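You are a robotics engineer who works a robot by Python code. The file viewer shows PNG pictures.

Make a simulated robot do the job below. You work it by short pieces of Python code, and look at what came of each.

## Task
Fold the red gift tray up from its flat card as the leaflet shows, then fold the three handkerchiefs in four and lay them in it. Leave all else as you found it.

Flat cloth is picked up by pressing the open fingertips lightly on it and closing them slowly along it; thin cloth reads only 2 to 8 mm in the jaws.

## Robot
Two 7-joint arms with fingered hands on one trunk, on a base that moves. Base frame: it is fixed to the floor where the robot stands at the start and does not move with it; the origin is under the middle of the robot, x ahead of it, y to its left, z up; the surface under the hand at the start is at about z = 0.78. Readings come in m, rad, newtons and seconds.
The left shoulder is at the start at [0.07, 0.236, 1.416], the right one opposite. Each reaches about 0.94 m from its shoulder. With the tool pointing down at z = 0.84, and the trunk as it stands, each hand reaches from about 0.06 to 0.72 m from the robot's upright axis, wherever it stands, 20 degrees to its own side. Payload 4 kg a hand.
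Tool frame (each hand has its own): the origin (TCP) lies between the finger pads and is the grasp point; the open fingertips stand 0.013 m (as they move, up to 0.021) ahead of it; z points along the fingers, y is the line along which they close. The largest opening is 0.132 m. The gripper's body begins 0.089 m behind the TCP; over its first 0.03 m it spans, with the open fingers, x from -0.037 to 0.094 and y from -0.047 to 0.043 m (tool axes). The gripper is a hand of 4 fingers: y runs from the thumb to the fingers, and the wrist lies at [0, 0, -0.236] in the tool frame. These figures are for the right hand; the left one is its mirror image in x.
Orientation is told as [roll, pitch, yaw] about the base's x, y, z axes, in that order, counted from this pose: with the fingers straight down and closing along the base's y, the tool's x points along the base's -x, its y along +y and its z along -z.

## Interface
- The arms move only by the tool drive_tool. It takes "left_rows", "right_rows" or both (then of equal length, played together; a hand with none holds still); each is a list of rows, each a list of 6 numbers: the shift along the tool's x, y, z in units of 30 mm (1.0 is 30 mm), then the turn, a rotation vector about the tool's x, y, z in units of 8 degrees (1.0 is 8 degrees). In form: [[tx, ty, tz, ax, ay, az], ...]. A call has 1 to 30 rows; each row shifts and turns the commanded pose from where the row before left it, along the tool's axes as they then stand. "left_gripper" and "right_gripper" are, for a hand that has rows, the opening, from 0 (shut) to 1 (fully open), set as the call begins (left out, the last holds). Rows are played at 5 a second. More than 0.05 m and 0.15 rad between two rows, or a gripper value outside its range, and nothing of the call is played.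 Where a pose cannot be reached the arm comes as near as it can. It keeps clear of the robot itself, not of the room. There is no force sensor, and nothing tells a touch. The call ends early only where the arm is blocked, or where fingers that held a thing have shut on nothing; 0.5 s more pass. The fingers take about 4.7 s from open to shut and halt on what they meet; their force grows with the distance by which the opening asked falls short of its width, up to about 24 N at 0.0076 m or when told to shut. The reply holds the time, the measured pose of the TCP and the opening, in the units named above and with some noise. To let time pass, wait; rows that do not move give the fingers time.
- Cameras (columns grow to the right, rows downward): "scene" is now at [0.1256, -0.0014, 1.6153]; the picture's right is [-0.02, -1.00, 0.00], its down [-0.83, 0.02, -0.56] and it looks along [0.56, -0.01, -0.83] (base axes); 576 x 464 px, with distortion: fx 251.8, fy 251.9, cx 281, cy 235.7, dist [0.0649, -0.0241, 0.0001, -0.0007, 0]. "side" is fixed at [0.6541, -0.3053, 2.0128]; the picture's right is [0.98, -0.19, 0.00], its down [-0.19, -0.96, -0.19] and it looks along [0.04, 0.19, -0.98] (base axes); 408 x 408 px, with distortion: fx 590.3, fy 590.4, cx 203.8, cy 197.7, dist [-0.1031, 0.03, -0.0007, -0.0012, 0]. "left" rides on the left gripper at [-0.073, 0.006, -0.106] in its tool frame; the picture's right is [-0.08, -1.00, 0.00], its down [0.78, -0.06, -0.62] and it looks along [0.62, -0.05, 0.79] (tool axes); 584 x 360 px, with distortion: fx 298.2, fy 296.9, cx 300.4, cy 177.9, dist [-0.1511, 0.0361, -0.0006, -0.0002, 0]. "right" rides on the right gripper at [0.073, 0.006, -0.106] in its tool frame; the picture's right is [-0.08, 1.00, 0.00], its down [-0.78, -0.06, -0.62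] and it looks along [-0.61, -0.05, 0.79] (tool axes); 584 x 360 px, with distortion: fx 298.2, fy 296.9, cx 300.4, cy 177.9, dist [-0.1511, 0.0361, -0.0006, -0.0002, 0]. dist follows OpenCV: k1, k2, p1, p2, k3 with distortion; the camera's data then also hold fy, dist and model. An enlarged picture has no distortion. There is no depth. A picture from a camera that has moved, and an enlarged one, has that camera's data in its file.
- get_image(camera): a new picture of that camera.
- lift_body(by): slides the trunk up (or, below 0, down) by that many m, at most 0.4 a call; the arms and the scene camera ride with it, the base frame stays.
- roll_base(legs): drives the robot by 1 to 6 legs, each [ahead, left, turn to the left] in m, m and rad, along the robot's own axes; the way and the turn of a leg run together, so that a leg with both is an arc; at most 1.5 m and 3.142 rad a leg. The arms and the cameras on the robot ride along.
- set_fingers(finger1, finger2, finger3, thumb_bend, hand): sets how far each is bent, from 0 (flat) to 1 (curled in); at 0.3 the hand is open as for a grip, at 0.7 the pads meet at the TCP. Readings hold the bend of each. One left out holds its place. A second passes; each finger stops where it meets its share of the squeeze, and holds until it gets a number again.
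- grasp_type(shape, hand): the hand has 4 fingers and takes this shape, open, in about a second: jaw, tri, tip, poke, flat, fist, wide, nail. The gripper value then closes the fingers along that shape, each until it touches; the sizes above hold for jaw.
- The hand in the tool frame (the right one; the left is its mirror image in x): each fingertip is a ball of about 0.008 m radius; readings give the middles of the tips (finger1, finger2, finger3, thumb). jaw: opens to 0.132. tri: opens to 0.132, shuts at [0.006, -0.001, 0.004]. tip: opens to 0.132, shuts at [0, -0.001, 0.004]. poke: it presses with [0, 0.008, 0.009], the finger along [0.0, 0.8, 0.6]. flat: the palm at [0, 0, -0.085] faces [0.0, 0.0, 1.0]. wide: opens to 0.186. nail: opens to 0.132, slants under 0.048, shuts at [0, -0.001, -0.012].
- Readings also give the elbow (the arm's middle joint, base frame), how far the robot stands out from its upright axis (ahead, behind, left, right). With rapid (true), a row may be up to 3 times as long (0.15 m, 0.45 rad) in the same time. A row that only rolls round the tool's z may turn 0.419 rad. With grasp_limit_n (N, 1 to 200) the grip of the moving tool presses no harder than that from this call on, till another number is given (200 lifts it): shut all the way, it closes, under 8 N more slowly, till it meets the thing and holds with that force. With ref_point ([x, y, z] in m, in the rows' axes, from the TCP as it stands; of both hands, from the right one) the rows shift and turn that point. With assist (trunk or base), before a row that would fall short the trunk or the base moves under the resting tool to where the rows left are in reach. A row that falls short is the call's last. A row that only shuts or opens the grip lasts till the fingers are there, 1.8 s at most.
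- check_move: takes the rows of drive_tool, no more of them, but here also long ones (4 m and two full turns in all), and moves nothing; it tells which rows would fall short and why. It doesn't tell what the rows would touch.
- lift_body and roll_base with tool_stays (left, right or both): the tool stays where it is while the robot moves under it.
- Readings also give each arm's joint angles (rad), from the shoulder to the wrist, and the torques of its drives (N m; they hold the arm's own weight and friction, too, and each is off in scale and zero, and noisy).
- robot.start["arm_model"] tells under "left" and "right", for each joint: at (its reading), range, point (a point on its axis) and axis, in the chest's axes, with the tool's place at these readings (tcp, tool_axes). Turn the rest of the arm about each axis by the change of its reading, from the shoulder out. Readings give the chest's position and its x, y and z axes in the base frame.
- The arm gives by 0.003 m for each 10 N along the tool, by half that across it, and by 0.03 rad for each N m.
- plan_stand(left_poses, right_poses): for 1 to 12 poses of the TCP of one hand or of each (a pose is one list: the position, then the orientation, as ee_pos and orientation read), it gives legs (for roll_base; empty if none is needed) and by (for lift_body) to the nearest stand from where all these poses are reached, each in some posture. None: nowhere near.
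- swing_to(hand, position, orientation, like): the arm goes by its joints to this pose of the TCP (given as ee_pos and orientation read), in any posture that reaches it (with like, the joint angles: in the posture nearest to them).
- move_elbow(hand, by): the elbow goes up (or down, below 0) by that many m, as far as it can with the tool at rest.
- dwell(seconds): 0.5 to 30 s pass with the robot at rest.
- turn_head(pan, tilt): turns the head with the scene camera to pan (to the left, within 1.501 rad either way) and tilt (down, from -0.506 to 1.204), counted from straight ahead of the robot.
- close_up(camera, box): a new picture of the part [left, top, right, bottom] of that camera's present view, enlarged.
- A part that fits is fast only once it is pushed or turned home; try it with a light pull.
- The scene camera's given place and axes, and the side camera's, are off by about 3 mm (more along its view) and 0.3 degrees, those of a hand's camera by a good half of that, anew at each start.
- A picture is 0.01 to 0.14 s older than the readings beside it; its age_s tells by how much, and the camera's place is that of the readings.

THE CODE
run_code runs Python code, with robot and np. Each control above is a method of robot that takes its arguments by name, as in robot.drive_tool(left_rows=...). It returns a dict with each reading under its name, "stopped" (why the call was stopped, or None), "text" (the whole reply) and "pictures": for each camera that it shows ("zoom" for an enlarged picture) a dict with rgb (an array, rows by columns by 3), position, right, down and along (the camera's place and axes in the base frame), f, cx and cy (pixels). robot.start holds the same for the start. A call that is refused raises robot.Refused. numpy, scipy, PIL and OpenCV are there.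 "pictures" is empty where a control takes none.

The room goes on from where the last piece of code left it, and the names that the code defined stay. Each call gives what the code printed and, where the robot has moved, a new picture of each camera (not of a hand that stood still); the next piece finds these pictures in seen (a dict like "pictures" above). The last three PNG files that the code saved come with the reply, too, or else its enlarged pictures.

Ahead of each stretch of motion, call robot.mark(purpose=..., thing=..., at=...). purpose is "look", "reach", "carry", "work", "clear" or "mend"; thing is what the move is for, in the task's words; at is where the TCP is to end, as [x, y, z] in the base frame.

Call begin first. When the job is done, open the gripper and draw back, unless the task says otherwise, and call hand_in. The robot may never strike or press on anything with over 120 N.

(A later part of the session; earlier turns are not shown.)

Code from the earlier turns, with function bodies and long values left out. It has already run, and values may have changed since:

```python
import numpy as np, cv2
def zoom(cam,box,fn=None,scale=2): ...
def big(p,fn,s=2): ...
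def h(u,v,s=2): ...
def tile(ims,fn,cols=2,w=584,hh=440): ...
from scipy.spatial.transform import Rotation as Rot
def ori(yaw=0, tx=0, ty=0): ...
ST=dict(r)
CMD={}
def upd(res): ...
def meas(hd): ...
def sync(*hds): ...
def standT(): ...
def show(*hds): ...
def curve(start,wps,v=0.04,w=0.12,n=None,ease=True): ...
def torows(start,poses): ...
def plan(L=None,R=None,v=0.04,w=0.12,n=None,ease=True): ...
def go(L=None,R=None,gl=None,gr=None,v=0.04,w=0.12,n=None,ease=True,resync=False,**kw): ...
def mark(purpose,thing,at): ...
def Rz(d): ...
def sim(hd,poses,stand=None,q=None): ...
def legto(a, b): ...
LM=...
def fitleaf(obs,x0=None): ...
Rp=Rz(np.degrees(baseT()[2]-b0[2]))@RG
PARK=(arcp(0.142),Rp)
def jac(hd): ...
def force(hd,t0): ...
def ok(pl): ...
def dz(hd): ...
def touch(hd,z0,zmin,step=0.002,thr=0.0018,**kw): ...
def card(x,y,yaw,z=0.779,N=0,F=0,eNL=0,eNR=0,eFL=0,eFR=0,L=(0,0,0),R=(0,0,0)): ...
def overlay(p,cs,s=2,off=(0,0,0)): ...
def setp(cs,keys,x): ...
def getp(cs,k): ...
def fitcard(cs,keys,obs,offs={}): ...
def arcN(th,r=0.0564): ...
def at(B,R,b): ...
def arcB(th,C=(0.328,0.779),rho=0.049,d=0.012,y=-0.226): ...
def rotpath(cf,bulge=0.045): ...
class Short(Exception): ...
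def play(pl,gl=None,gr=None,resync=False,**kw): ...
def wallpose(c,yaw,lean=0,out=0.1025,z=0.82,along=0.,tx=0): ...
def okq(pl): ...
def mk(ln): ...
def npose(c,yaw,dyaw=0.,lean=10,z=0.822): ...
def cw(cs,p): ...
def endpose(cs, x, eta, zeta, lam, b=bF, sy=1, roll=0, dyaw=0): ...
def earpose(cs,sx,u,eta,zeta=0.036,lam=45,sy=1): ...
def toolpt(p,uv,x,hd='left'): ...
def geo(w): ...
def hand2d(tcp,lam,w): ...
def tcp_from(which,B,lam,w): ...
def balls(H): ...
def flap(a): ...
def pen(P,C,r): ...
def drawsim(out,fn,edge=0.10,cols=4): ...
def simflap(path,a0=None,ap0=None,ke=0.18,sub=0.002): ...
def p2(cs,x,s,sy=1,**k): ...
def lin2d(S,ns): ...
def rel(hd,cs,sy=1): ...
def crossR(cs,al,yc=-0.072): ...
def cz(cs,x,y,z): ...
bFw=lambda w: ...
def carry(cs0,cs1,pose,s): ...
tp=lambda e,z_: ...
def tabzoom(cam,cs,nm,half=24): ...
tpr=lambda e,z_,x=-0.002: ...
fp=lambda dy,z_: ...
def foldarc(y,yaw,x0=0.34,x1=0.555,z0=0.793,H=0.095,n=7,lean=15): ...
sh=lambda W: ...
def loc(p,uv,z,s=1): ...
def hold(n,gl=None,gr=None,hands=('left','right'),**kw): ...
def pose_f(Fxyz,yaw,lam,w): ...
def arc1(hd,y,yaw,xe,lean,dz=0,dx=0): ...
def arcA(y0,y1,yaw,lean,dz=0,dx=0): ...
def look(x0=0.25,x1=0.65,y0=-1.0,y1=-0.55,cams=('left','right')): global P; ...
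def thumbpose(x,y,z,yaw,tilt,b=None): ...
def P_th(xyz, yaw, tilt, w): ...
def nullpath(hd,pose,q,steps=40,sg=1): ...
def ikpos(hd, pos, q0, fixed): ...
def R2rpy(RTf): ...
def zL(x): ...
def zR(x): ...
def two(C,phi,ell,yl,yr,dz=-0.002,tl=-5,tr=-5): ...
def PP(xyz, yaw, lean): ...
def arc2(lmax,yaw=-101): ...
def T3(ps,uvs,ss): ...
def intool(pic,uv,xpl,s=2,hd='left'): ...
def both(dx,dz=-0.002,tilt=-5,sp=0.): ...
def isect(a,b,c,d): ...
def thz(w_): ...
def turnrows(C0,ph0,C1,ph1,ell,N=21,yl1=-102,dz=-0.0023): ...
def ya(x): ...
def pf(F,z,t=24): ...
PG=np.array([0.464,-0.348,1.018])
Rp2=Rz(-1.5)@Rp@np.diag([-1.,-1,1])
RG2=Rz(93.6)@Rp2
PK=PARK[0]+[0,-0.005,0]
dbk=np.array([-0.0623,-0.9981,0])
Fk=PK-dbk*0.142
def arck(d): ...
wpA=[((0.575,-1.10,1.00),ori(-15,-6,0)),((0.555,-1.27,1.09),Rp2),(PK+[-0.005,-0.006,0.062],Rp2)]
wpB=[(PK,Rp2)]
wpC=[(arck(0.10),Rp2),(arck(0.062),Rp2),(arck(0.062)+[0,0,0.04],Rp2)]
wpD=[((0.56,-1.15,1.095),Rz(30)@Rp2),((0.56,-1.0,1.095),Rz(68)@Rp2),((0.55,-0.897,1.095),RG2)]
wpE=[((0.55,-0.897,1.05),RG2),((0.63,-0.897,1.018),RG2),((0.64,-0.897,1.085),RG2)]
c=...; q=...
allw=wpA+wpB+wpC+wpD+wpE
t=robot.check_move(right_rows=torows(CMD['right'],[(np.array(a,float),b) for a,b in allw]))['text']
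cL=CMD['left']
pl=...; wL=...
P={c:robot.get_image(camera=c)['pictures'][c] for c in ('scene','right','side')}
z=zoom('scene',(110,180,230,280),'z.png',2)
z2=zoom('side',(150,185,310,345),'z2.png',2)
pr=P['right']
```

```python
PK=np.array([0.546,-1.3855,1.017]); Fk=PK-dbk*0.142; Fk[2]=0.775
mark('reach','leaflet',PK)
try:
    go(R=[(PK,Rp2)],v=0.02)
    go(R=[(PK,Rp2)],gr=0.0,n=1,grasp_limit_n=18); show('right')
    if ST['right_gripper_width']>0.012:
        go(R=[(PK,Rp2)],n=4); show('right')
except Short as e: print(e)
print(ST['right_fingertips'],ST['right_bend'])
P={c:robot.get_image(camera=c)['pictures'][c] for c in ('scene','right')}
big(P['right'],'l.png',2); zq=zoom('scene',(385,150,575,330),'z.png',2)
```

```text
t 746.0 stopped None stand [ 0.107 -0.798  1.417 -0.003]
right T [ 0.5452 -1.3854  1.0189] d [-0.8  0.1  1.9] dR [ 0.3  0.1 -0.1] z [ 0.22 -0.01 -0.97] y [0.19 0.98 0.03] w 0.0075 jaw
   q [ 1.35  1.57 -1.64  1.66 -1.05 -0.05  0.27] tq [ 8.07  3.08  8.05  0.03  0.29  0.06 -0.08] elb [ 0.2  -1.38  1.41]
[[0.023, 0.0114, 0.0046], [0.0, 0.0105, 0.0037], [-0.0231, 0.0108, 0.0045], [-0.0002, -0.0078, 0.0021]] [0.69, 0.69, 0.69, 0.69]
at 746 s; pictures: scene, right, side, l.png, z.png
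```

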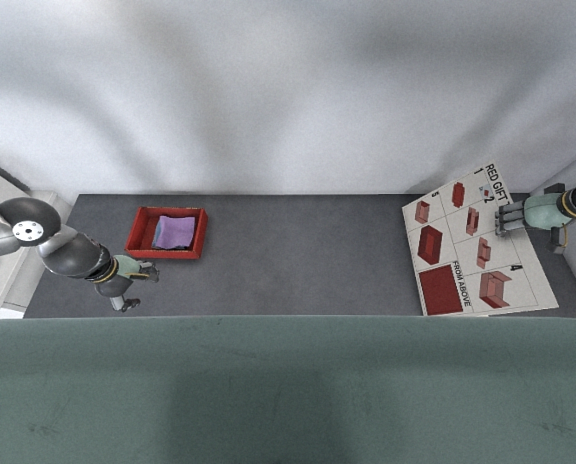

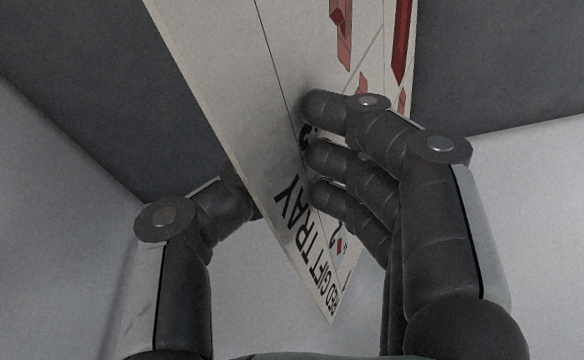

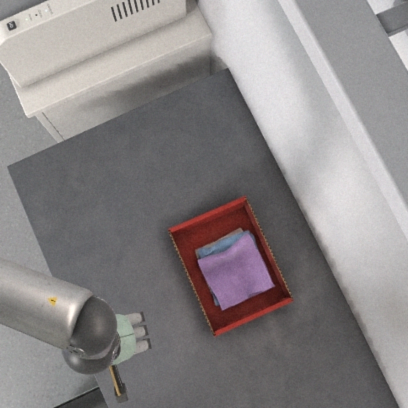

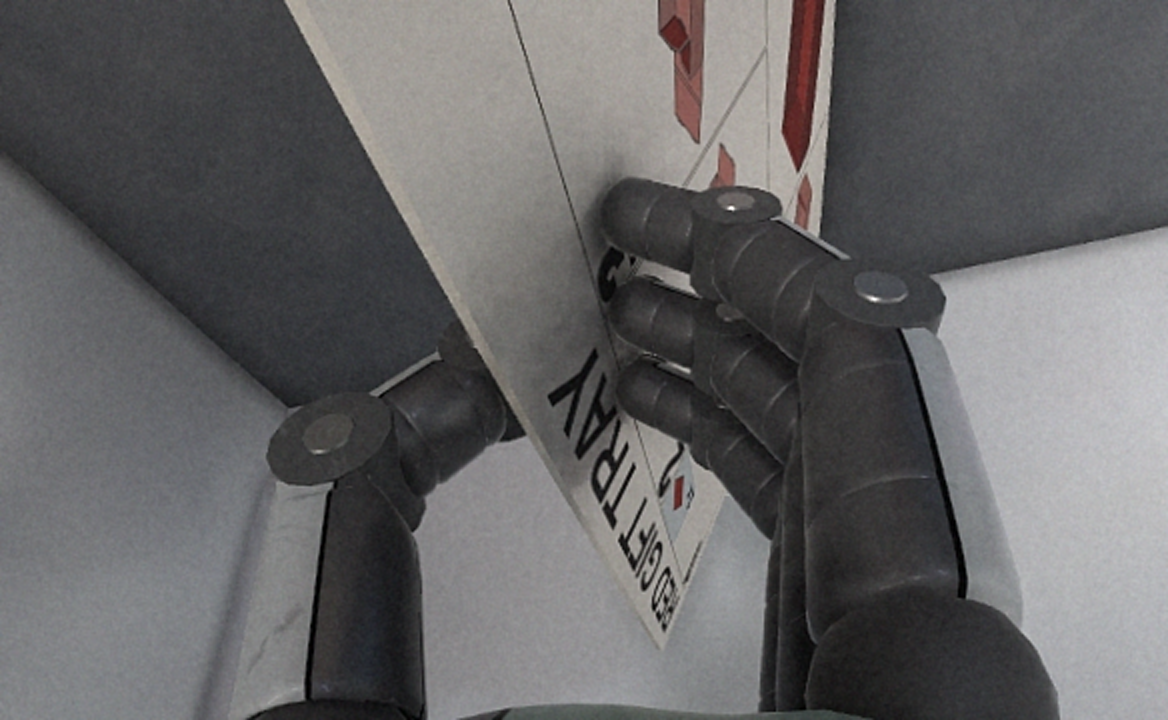

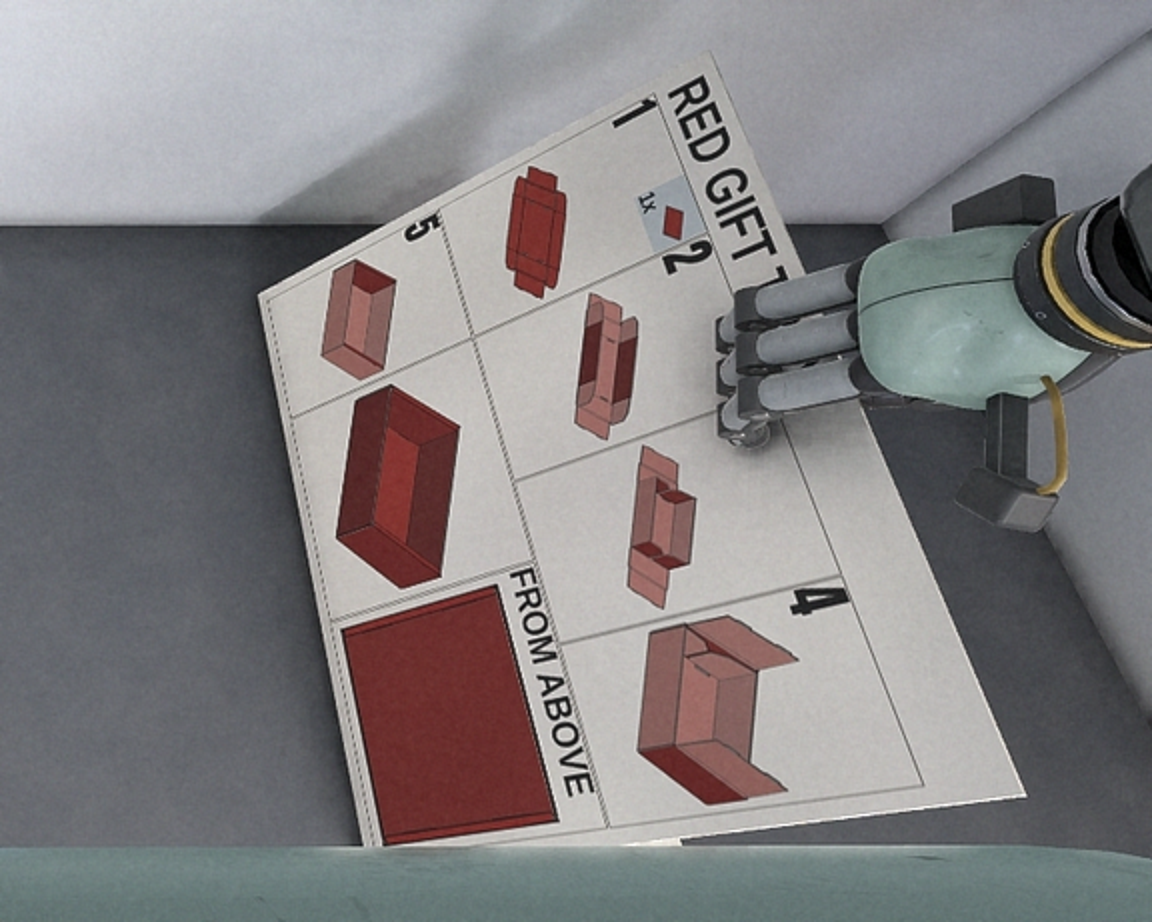

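```python
wpC=[(arck(0.122),Rp2),(arck(0.095),Rp2),(arck(0.068)+[0,0,0.006],Rp2),(arck(0.058)+[0,0,0.045],Rp2)]
mark('carry','leaflet',(0.464,-0.348,1.018))
try: go(R=wpC,v=0.014)
except Short as e: print(e)
show('right'); print(ST['right_fingertips'])
P={c:robot.get_image(camera=c)['pictures'][c] for c in ('scene','right')}
big(P['right'],'l.png',2); zq=zoom('scene',(385,130,575,330),'z.png',2)
```

```text
t 748.3 stopped None stand [ 0.108 -0.798  1.417 -0.003]
right T [ 0.5516 -1.3013  1.0956] d [0.3 0.4 1.1] dR [ 0.2  0.2 -0.1] z [ 0.22 -0.01 -0.98] y [0.19 0.98 0.03] w 0.0052 jaw
   q [ 1.44  1.56 -1.48  1.94 -1.32 -0.11  0.56] tq [ 9.79  1.81  9.8  -0.48  0.57 -0.08 -0.04] elb [ 0.21 -1.38  1.42]
[[0.0233, 0.0085, 0.0053], [-0.0001, 0.0098, 0.0041], [-0.0227, 0.01, 0.0046], [0.0006, -0.0059, 0.0015]]
at 748 s; pictures: scene, right, side, l.png, z.png
```

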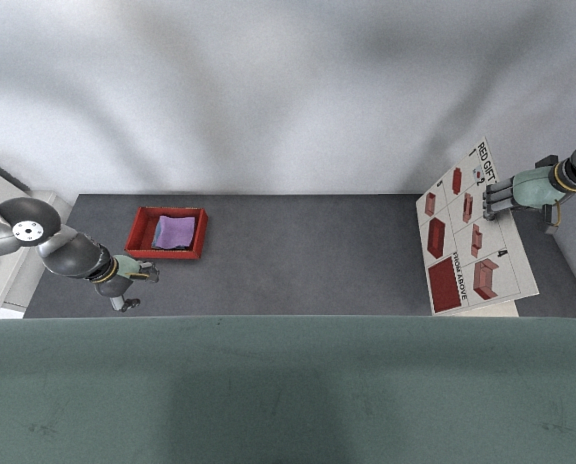

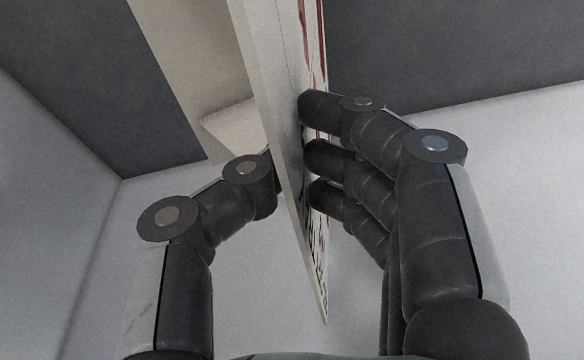

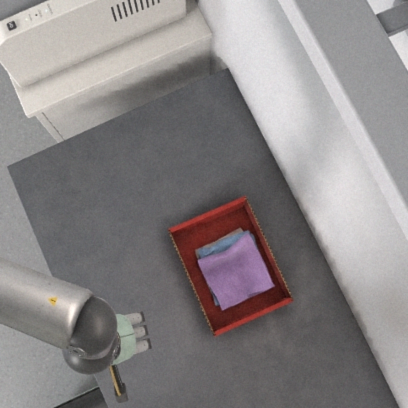

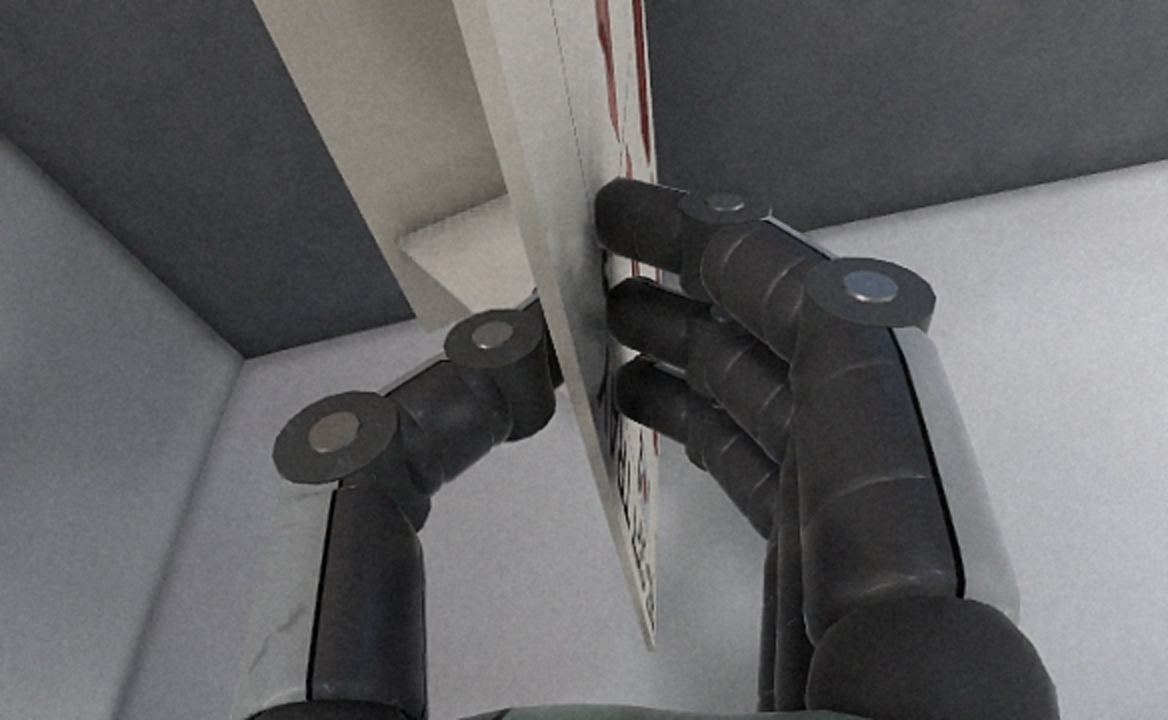

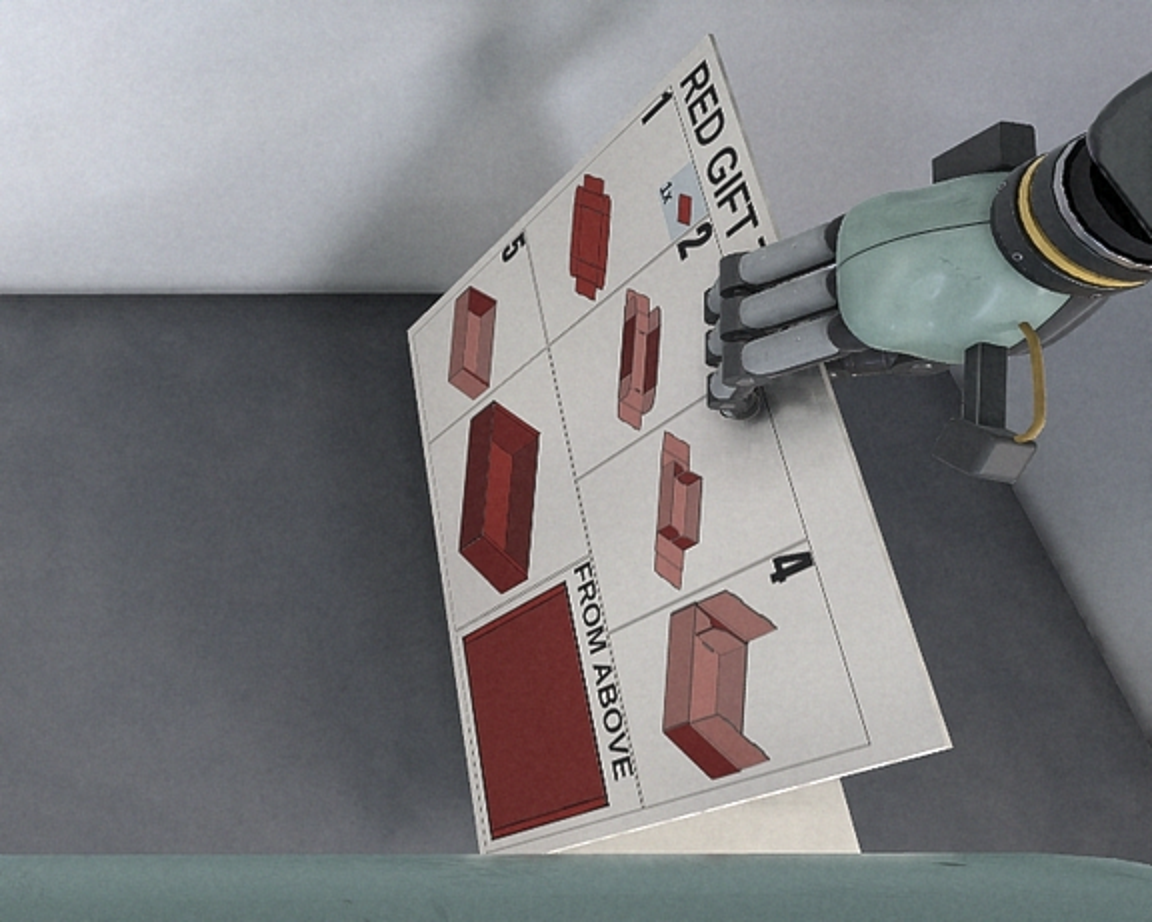

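```python
def hh(u,v,s=2): return np.array(h(u,v,s=s)).reshape(-1)
x0=np.r_[meas('right')[0],Rot.from_matrix(Rz(-93.6)@Rot.from_euler('y',-18,degrees=True).as_matrix()).as_rotvec()]
xl=fitleaf([(zq,'TL',hh(709,34)),(zq,'TR',hh(948,747)),(zq,'BL',hh(407,331)),(P['right'],'TL',hh(654,650)),(P['right'],'KL',hh(427,333))],x0)
C=np.array([Rot.from_rotvec(xl[3:]).apply(np.array(LM[k])-PG)+xl[:3] for k in LM]); p0,R0_=meas('right')
Cl=(C-p0)@R0_
e=C[2]-C[3]; yawL=np.degrees(np.arctan2(e[1],e[0]))-90; print('leaflet yaw',yawL)
RG2=Rz(-yawL)@Rp2
wpD=[((0.56,-1.15,1.098),Rz(30)@Rp2),((0.56,-1.01,1.098),Rz(68)@Rp2),((0.55,-0.90,1.098),RG2)]
pl=plan(R=wpD,v=0.028,w=0.09); print(len(pl['right']),okq(pl))
Q=np.array([Cl@R.T+p for p,R in pl['right']]); print(Q.min((0,1)),Q.max((0,1))); print(np.round(Q[-1],3))
print([k for k in ST if 'stand' in k],[ST[k] for k in ST if 'stand' in k])
```

```text
fit [ 0.5555 -1.3007  1.0955] [-20.7032 -16.2561 -96.4219] res [ 5.4  1.3 -0.4 -1.4 -3.7  3.1  1.4 -1.4 -0.4  2.4]
TL [ 0.7633 -1.3347  1.117 ]
TR [ 0.3465 -1.2759  1.1258]
BL [ 0.7628 -1.2951  0.8129]
BR [ 0.346  -1.2363  0.8218]
KL [ 0.7394 -1.4768  0.8905]
KR [ 0.3227 -1.4171  0.8989]
leaflet yaw -98.0269175714088
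21 (True, '')
[ 0.3295 -1.4554  0.813 ] [ 0.818  -0.6858  1.1275]
[[ 0.553 -0.686  1.12 ]
 [ 0.554 -1.107  1.127]
 [ 0.515 -0.691  0.816]
 [ 0.516 -1.112  0.823]
 [ 0.698 -0.688  0.894]
 [ 0.698 -1.109  0.901]]
['stands out'] [[0.49, 0.29, 0.65, 0.65]]
at 748 s; pictures: scene, side
```

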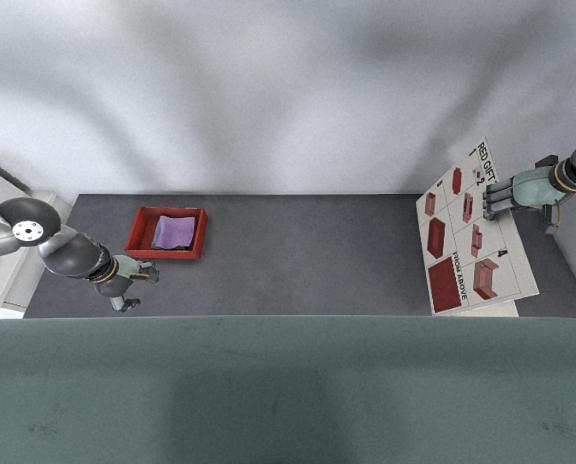

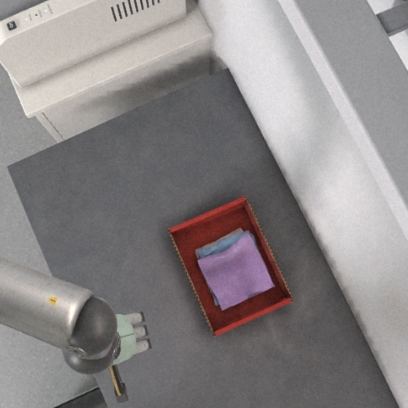

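```python
wpD=[((0.525,-1.17,1.10),Rz(28)@Rp2),((0.505,-1.03,1.10),Rz(65)@Rp2),((0.51,-0.90,1.10),RG2)]
pl=plan(R=wpD,v=0.028,w=0.09); print(len(pl['right']),okq(pl))
Q=np.array([Cl@R.T+p for p,R in pl['right']]); print(Q.min((0,1)),Q.max((0,1))); print(np.round(Q[-1],3))
if Q[:,:,0].max()<0.785 and Q[:,:,0].min()>0.27 and okq(pl)[0]:
    try: play(pl)
    except Short as e: print(e)
    show('right')
    P={c:robot.get_image(camera=c)['pictures'][c] for c in ('scene','right')}
    zq=zoom('scene',(200,130,460,330),'z.png',2)
```

```text
21 (True, '')
[ 0.3144 -1.4568  0.8132] [ 0.7755 -0.6858  1.1295]
[[ 0.513 -0.686  1.122]
 [ 0.514 -1.107  1.129]
 [ 0.475 -0.691  0.818]
 [ 0.476 -1.112  0.825]
 [ 0.658 -0.688  0.896]
 [ 0.658 -1.109  0.903]]
t 753.7 stopped None stand [ 0.108 -0.796  1.419 -0.003]
right T [ 0.5096 -0.9004  1.1003] d [-0.4 -0.4  0.3] dR [ 0.2 -0.1  0.1] z [-0.02  0.23 -0.97] y [-1.    0.05  0.03] w 0.0041 jaw
   q [ 1.68  0.75 -1.74  2.23 -1.22  0.04 -0.04] tq [16.5  -0.76  8.68 -0.17  0.62 -0.02  0.04] elb [ 0.45 -1.25  1.44]
at 754 s; pictures: scene, right, side, z.png
```

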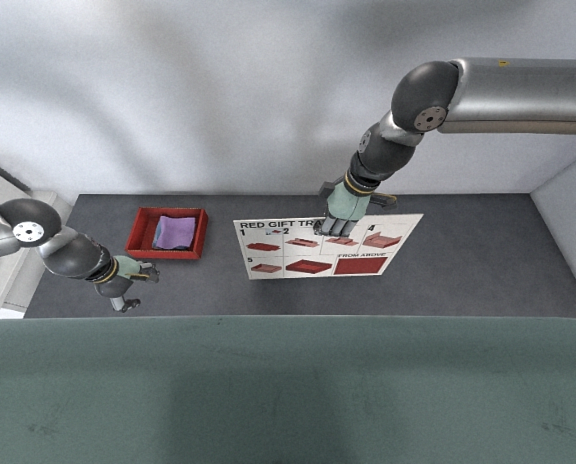

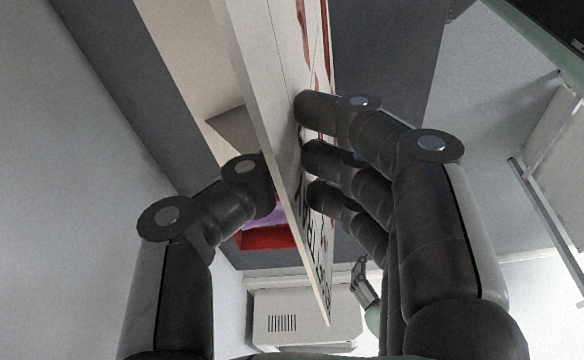

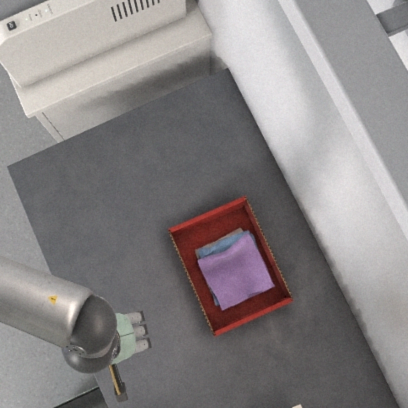

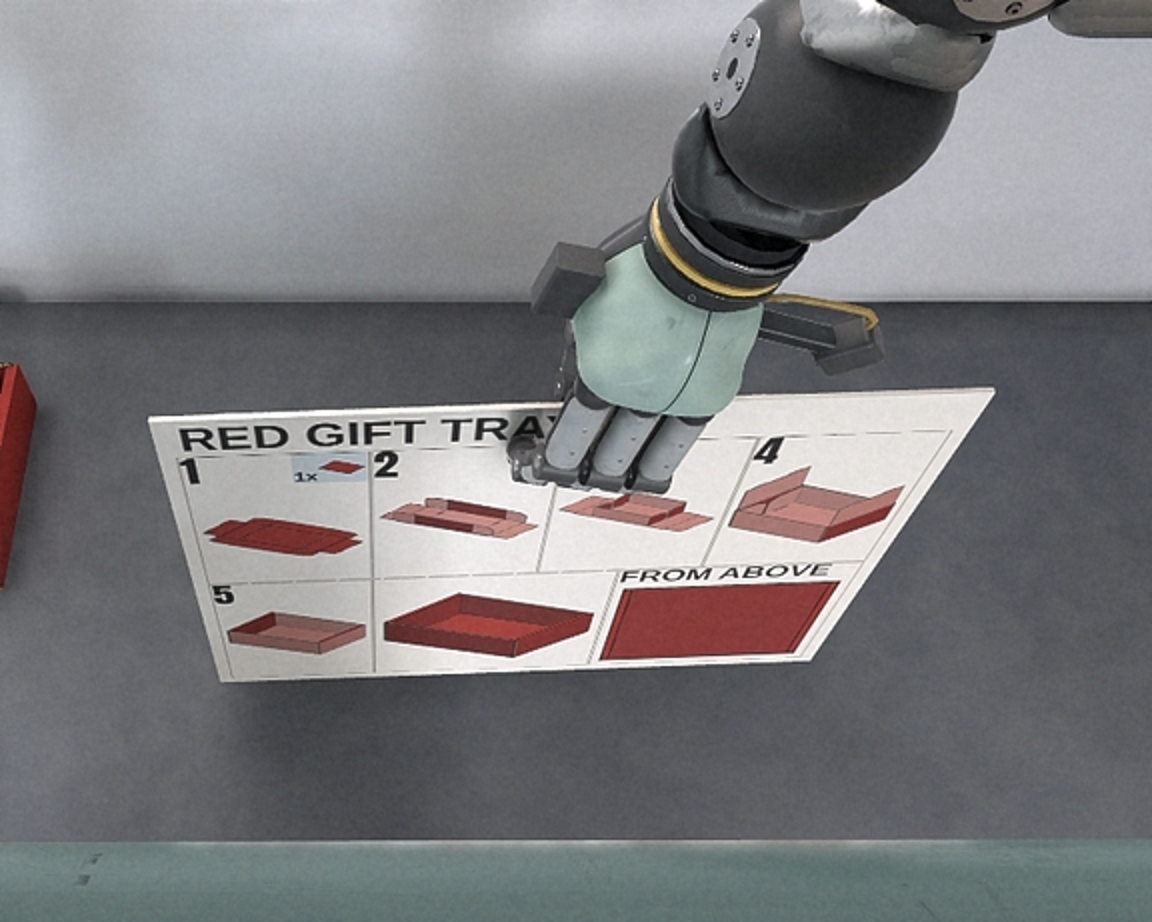

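```python
xl=fitleaf([(zq,'TL',hh(149,419)),(zq,'TR',hh(995,390)),(zq,'BL',hh(221,682)),(zq,'BR',hh(811,661)),(P['right'],'TL',hh(330,326,1))],np.r_[meas('right')[0],0,-0.35,0])
C=np.array([Rot.from_rotvec(xl[3:]).apply(np.array(LM[k])-PG)+xl[:3] for k in LM])
fm=(C[2]+C[3])/2; print('front mid',fm,'yaw',np.degrees(np.arctan2(*(C[2]-C[3])[[1,0]]))-90)
st=standT(); b0=(st[0],st[1],st[3])
sh=np.array([0.326,-0.3485])-fm[:2]; b2=(st[0]+sh[0],st[1]+sh[1],st[3]); b1=(b2[0]+0.01,st[1]+0.15,st[3]); print(b1,b2)
print('left hand ends',meas('left')[0][:2]+sh)
```

```text
fit [ 0.5085 -0.8996  1.1019] [ -0.3657 -22.6763   1.6886] res [-1.5 -3.8  2.8 -1.8 -0.3 -0.6 -2.5  1.3  1.8 -2.1]
TL [ 0.5072 -0.6892  1.1251]
TR [ 0.5197 -1.11    1.1305]
BL [ 0.4651 -0.694   0.8213]
BR [ 0.4776 -1.1148  0.8268]
KL [ 0.649  -0.6871  0.8971]
KR [ 0.6605 -1.1079  0.9021]
front mid [ 0.4713 -0.9044  0.8241] yaw 1.6990993311017206
(np.float64(-0.026970685606569615), np.float64(-0.6459271142695936), np.float64(-0.002582083035189142)) (np.float64(-0.03697068560656962), np.float64(-0.2400159648117146), np.float64(-0.002582083035189142))
left hand ends [0.2544 0.1249]
at 754 s; pictures: none, as the robot has not moved
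```

```python
b1=(-0.025,st[1]+0.14,st[3]); b2=(-0.037,-0.31,st[3])
mark('carry','leaflet',(0.464,-0.348,1.018))
r=upd(robot.roll_base(legs=[legto(b0,b1),legto(b1,b2)])); sync(); show()
P={c:robot.get_image(camera=c)['pictures'][c] for c in ('scene','right','side')}
zq=zoom('scene',(200,130,460,330),'z.png',2); zw=zoom('side',(20,130,300,408),'z2.png',2)
```

```text
t 757.8 stopped None stand [-0.039 -0.317  1.419 -0.008]
left T [0.2536 0.0461 0.9599] d [0. 0. 0.] dR [0. 0. 0.] z [-0. -0. -1.] y [ 0.98 -0.17  0.  ] w 0.0461 jaw
   q [ 1.34  1.44 -1.92  2.29 -1.13 -0.39  2.17] tq [ 4.82  2.22  8.55  3.84  0.02  0.17 -0.03] elb [0.1  0.26 1.39]
right T [ 0.3615 -0.4237  1.1006] d [0. 0. 0.] dR [0. 0. 0.] z [-0.01  0.22 -0.97] y [-1.    0.05  0.03] w 0.0038 jaw
   q [ 1.68  0.75 -1.74  2.23 -1.22  0.04 -0.04] tq [17.01  0.1   8.7  -0.28  0.59  0.06 -0.03] elb [ 0.3  -0.77  1.44]
at 758 s; pictures: scene, right, left, side, z.png, z2.png
```

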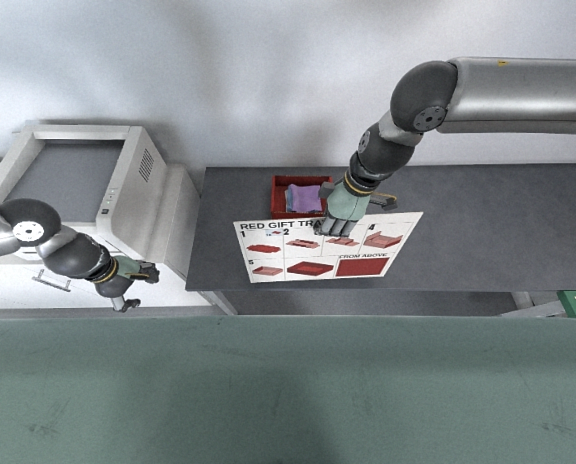

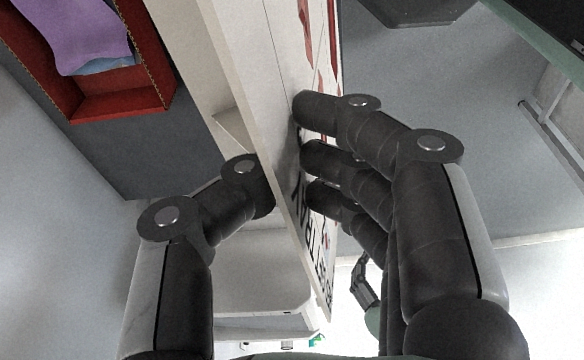

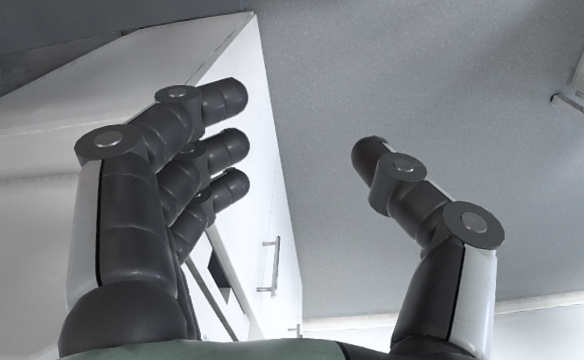

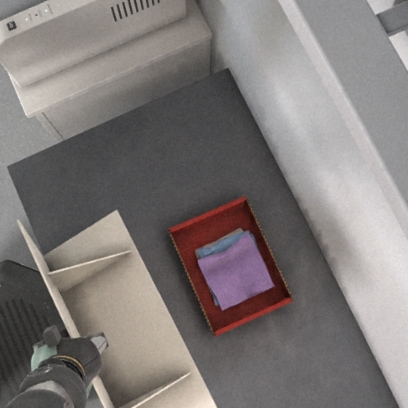

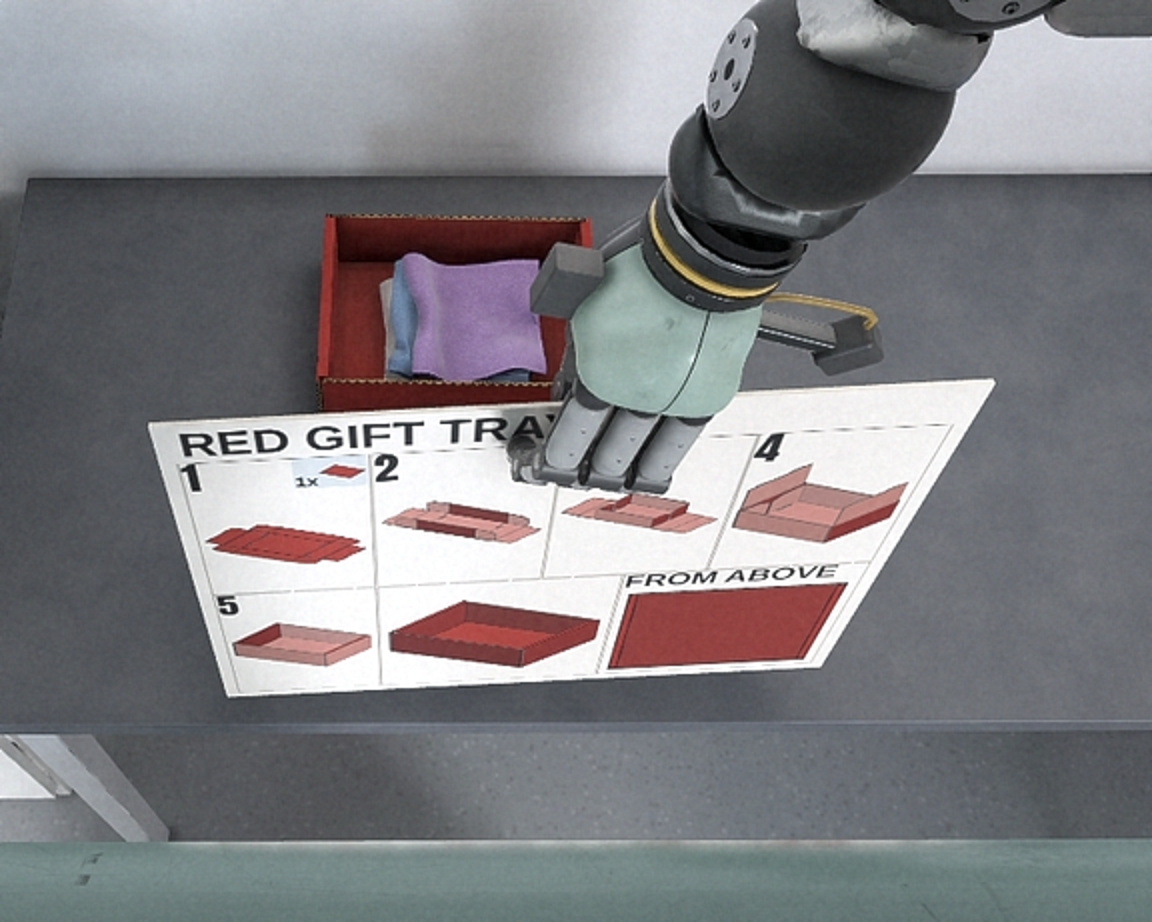

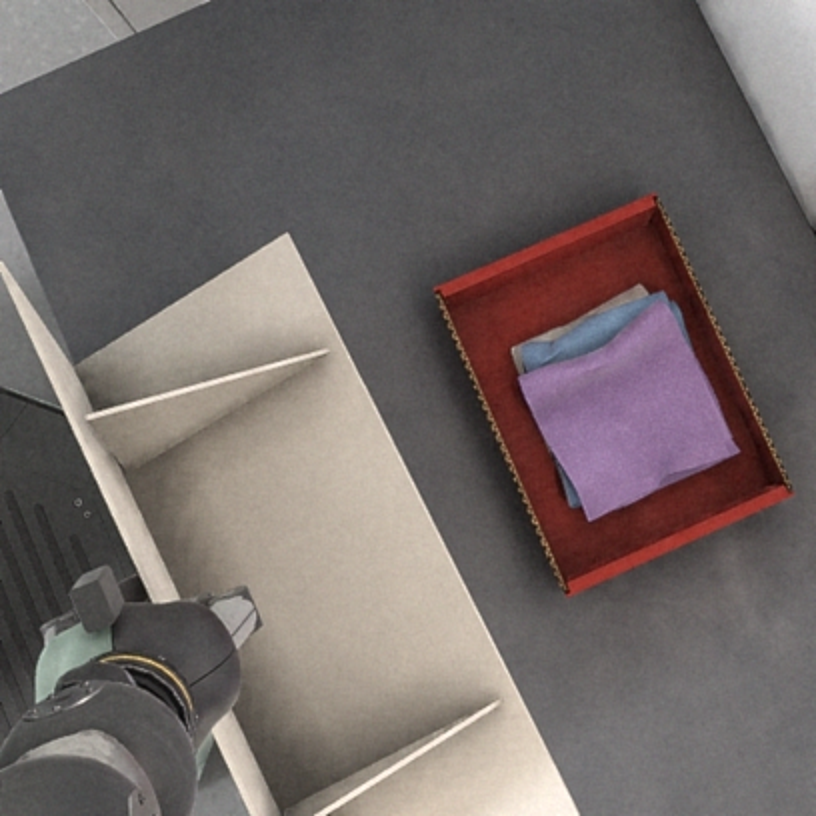

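```python
xl=fitleaf([(zq,'TL',hh(149,424)),(zq,'TR',hh(995,382)),(zq,'BL',hh(229,697)),(zq,'BR',hh(821,667)),(zw,'KL',hh(288,234)),(zw,'TL',hh(1,262)),(P['right'],'TL',hh(332,322,1))],np.r_[meas('right')[0],0,-0.35,0])
C=np.array([Rot.from_rotvec(xl[3:]).apply(np.array(LM[k])-PG)+xl[:3] for k in LM])
fm=(C[2]+C[3])/2; yw=np.degrees(np.arctan2(*(C[2]-C[3])[[1,0]]))-90; print('front mid',fm,'yaw',yw)
p0,R0_=meas('right'); Rh=Rz(-yw)@R0_; off=Rz(-yw)@(p0-fm); print('off',off,np.hypot(off[0],off[2]))
print('table edge',[np.round(loc(zq,uv,0.776,2),4) for uv in ((150,721),(900,720))])
print('tray front',[np.round(loc(zw,uv,0.83,2),4) for uv in ((437,291),(567,596))])
```

```text
fit [ 0.3602 -0.4225  1.1016] [ -1.2989 -20.9161   2.3607] res [-2.1 -1.1  1.8 -2.2 -1.5  0.7 -2.2  1.5  3.8  0.9  0.3  2.4  1.  -0.9]
TL [ 0.3578 -0.2118  1.1209]
TR [ 0.374  -0.6323  1.1337]
BL [ 0.3066 -0.2226  0.8188]
BR [ 0.3227 -0.6431  0.8316]
KL [ 0.4926 -0.2128  0.8887]
KR [ 0.5078 -0.6333  0.9012]
front mid [ 0.3146 -0.4328  0.8252] yaw 2.201921250183446
off [0.0472 0.0073 0.2754] 0.27943036085795286
table edge [array([ 0.3016, -0.1609,  0.776 ]), array([ 0.3006, -0.7197,  0.776 ])]
tray front [array([ 0.5645, -0.2794,  0.83  ]), array([ 0.5575, -0.5084,  0.83  ])]
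at 758 s; pictures: none, as the robot has not moved
```

```python
Rh=Rot.from_euler('x',1.4,degrees=True).as_matrix()@Rz(-yw+0.5)@R0_
Fh=np.array([0.322,-0.3485,0.7755])
def arch(d): return Fh+np.array([d,0,np.sqrt(0.2794**2-d*d)])
wp=[(arch(0.048)+[0,-0.012,0.032],Rh),(arch(0.049)+[0,0,0.008],Rh),(arch(0.056),Rh),(arch(0.085),Rh),(arch(0.115),Rh),(arch(0.142),Rh)]
pl=plan(R=wp,v=0.014); print(len(pl['right']),okq(pl),wp[-1][0])
try: play(pl)
except Short as e: print(e)
show('right')
P={c:robot.get_image(camera=c)['pictures'][c] for c in ('scene','right','side')}
zq=zoom('scene',(180,130,440,330),'z.png',2); zw=zoom('side',(20,130,300,408),'z2.png',2)
```

```text
16 (True, '') [ 0.464  -0.3485  1.0161]
t 761.2 stopped None stand [-0.039 -0.318  1.42  -0.008]
right T [ 0.4649 -0.3484  1.0191] d [0.9 0.1 3. ] dR [-0.4  0.6 -0.1] z [-0.02  0.24 -0.97] y [-1.    0.09  0.04] w 0.0032 jaw
   q [ 1.53  0.44 -1.81  1.69 -1.09  0.02 -0.24] tq [17.12 -0.39  5.88  0.4  -0.34 -0.12 -0.28] elb [ 0.35 -0.68  1.4 ]
at 761 s; pictures: scene, right, side, z.png, z2.png
```

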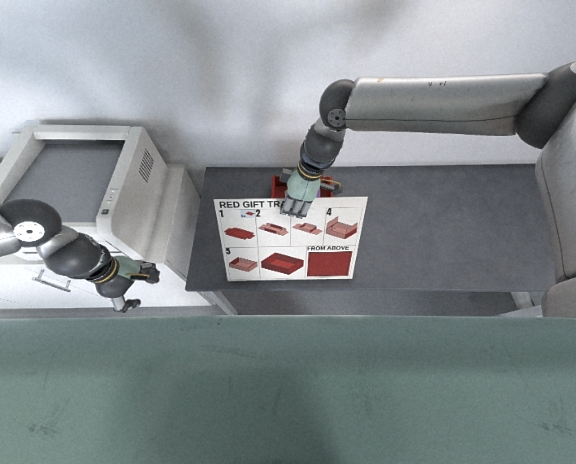

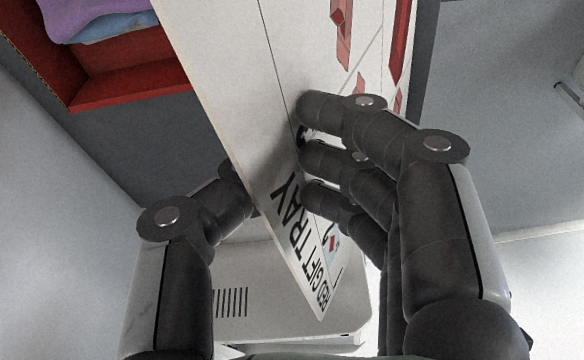

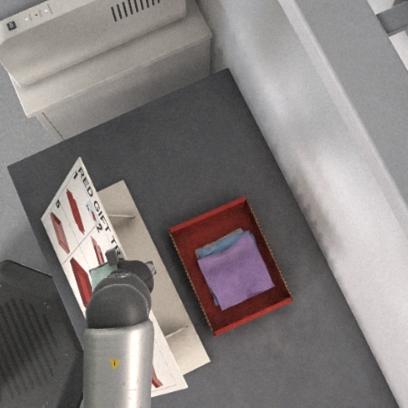

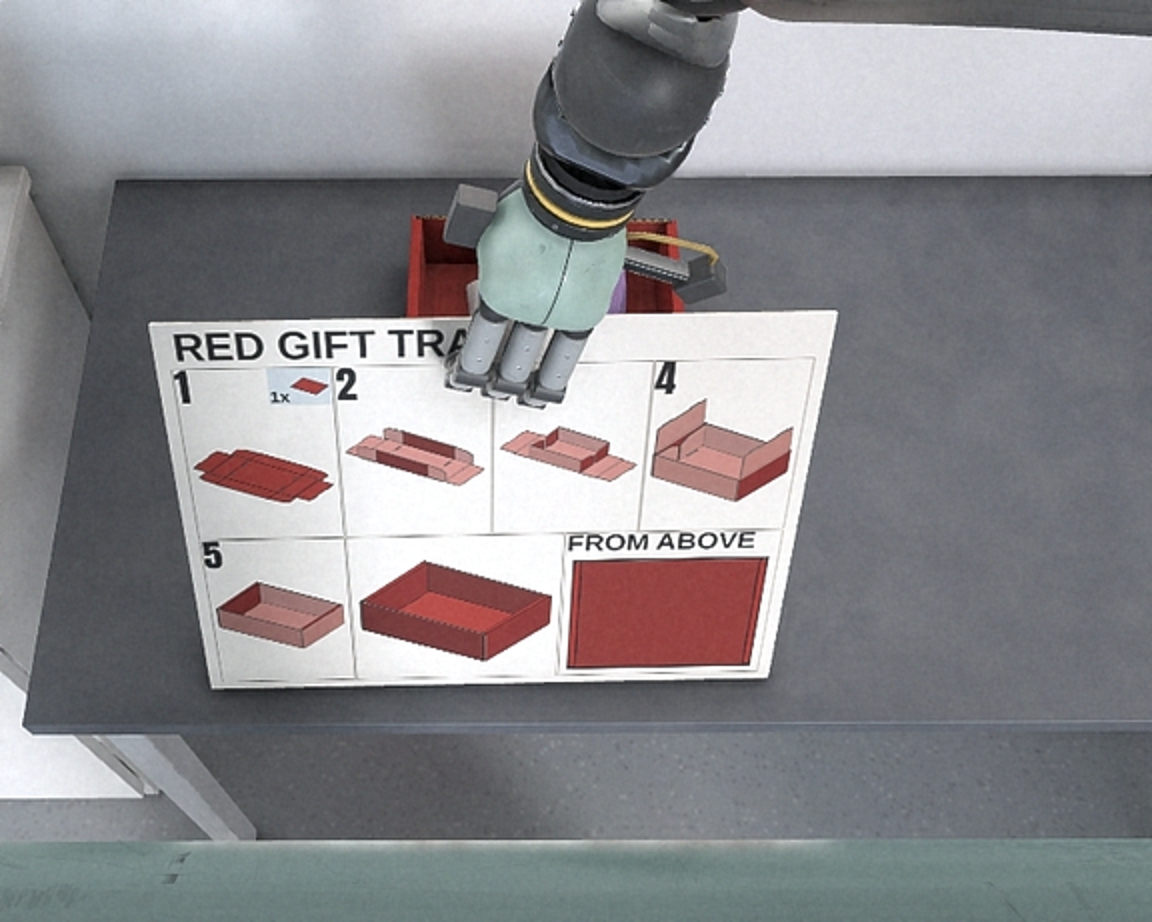

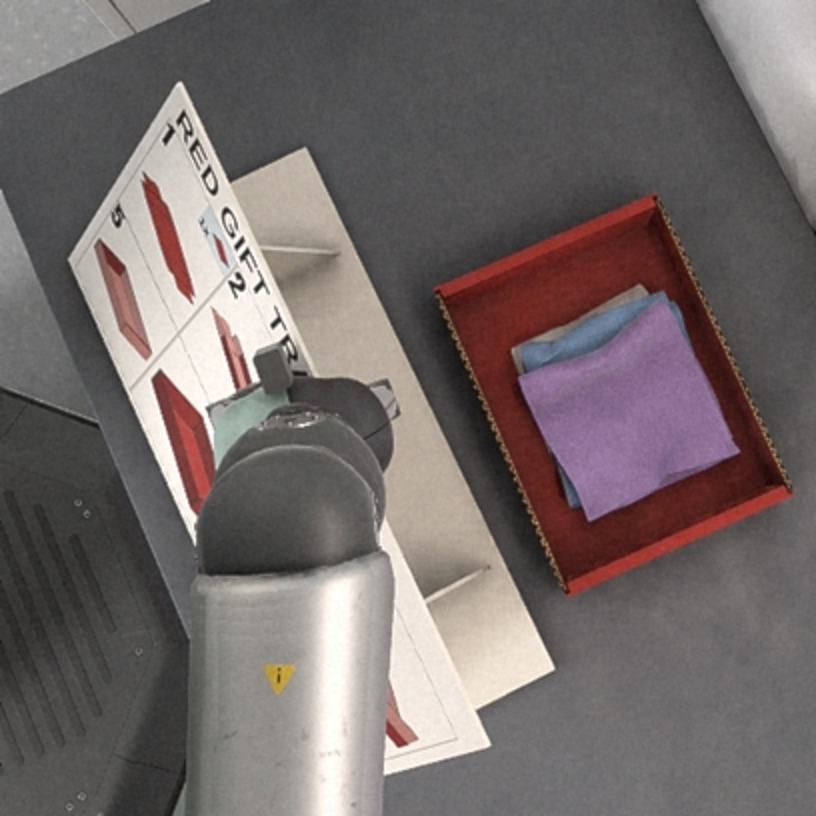

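```python
xl=fitleaf([(zq,'TL',hh(149,324)),(zq,'TR',hh(837,312)),(zq,'BL',hh(212,688)),(zq,'BR',hh(769,677)),(zw,'KL',hh(306,148)),(zw,'KR',hh(554,668)),(zw,'TL',hh(179,82)),(zw,'TR',hh(490,745)),(zw,'BL',hh(68,260))],np.r_[meas('right')[0],0,0,0])
s0=robot.start['pictures']['side']['rgb']; tile([s0,P['side']['rgb']],'cmp.png',cols=2,w=816,hh=816)
```

```text
fit [ 0.4656 -0.345   1.0193] [-0.1118 -1.1784  0.9362] res [-3.  -1.5 -0.6 -2.3 -1.6  3.  -4.1  2.1  3.2  0.6  3.5  1.   0.4  3.  -0.2  2.8  0.7  3.7]
TL [ 0.4757 -0.1348  1.0411]
TR [ 0.4836 -0.5557  1.042 ]
BL [ 0.3252 -0.1378  0.774 ]
BR [ 0.3331 -0.5587  0.7749]
KL [ 0.5241 -0.1335  0.7771]
KR [ 0.531  -0.5545  0.778 ]
at 761 s; pictures: cmp.png
```

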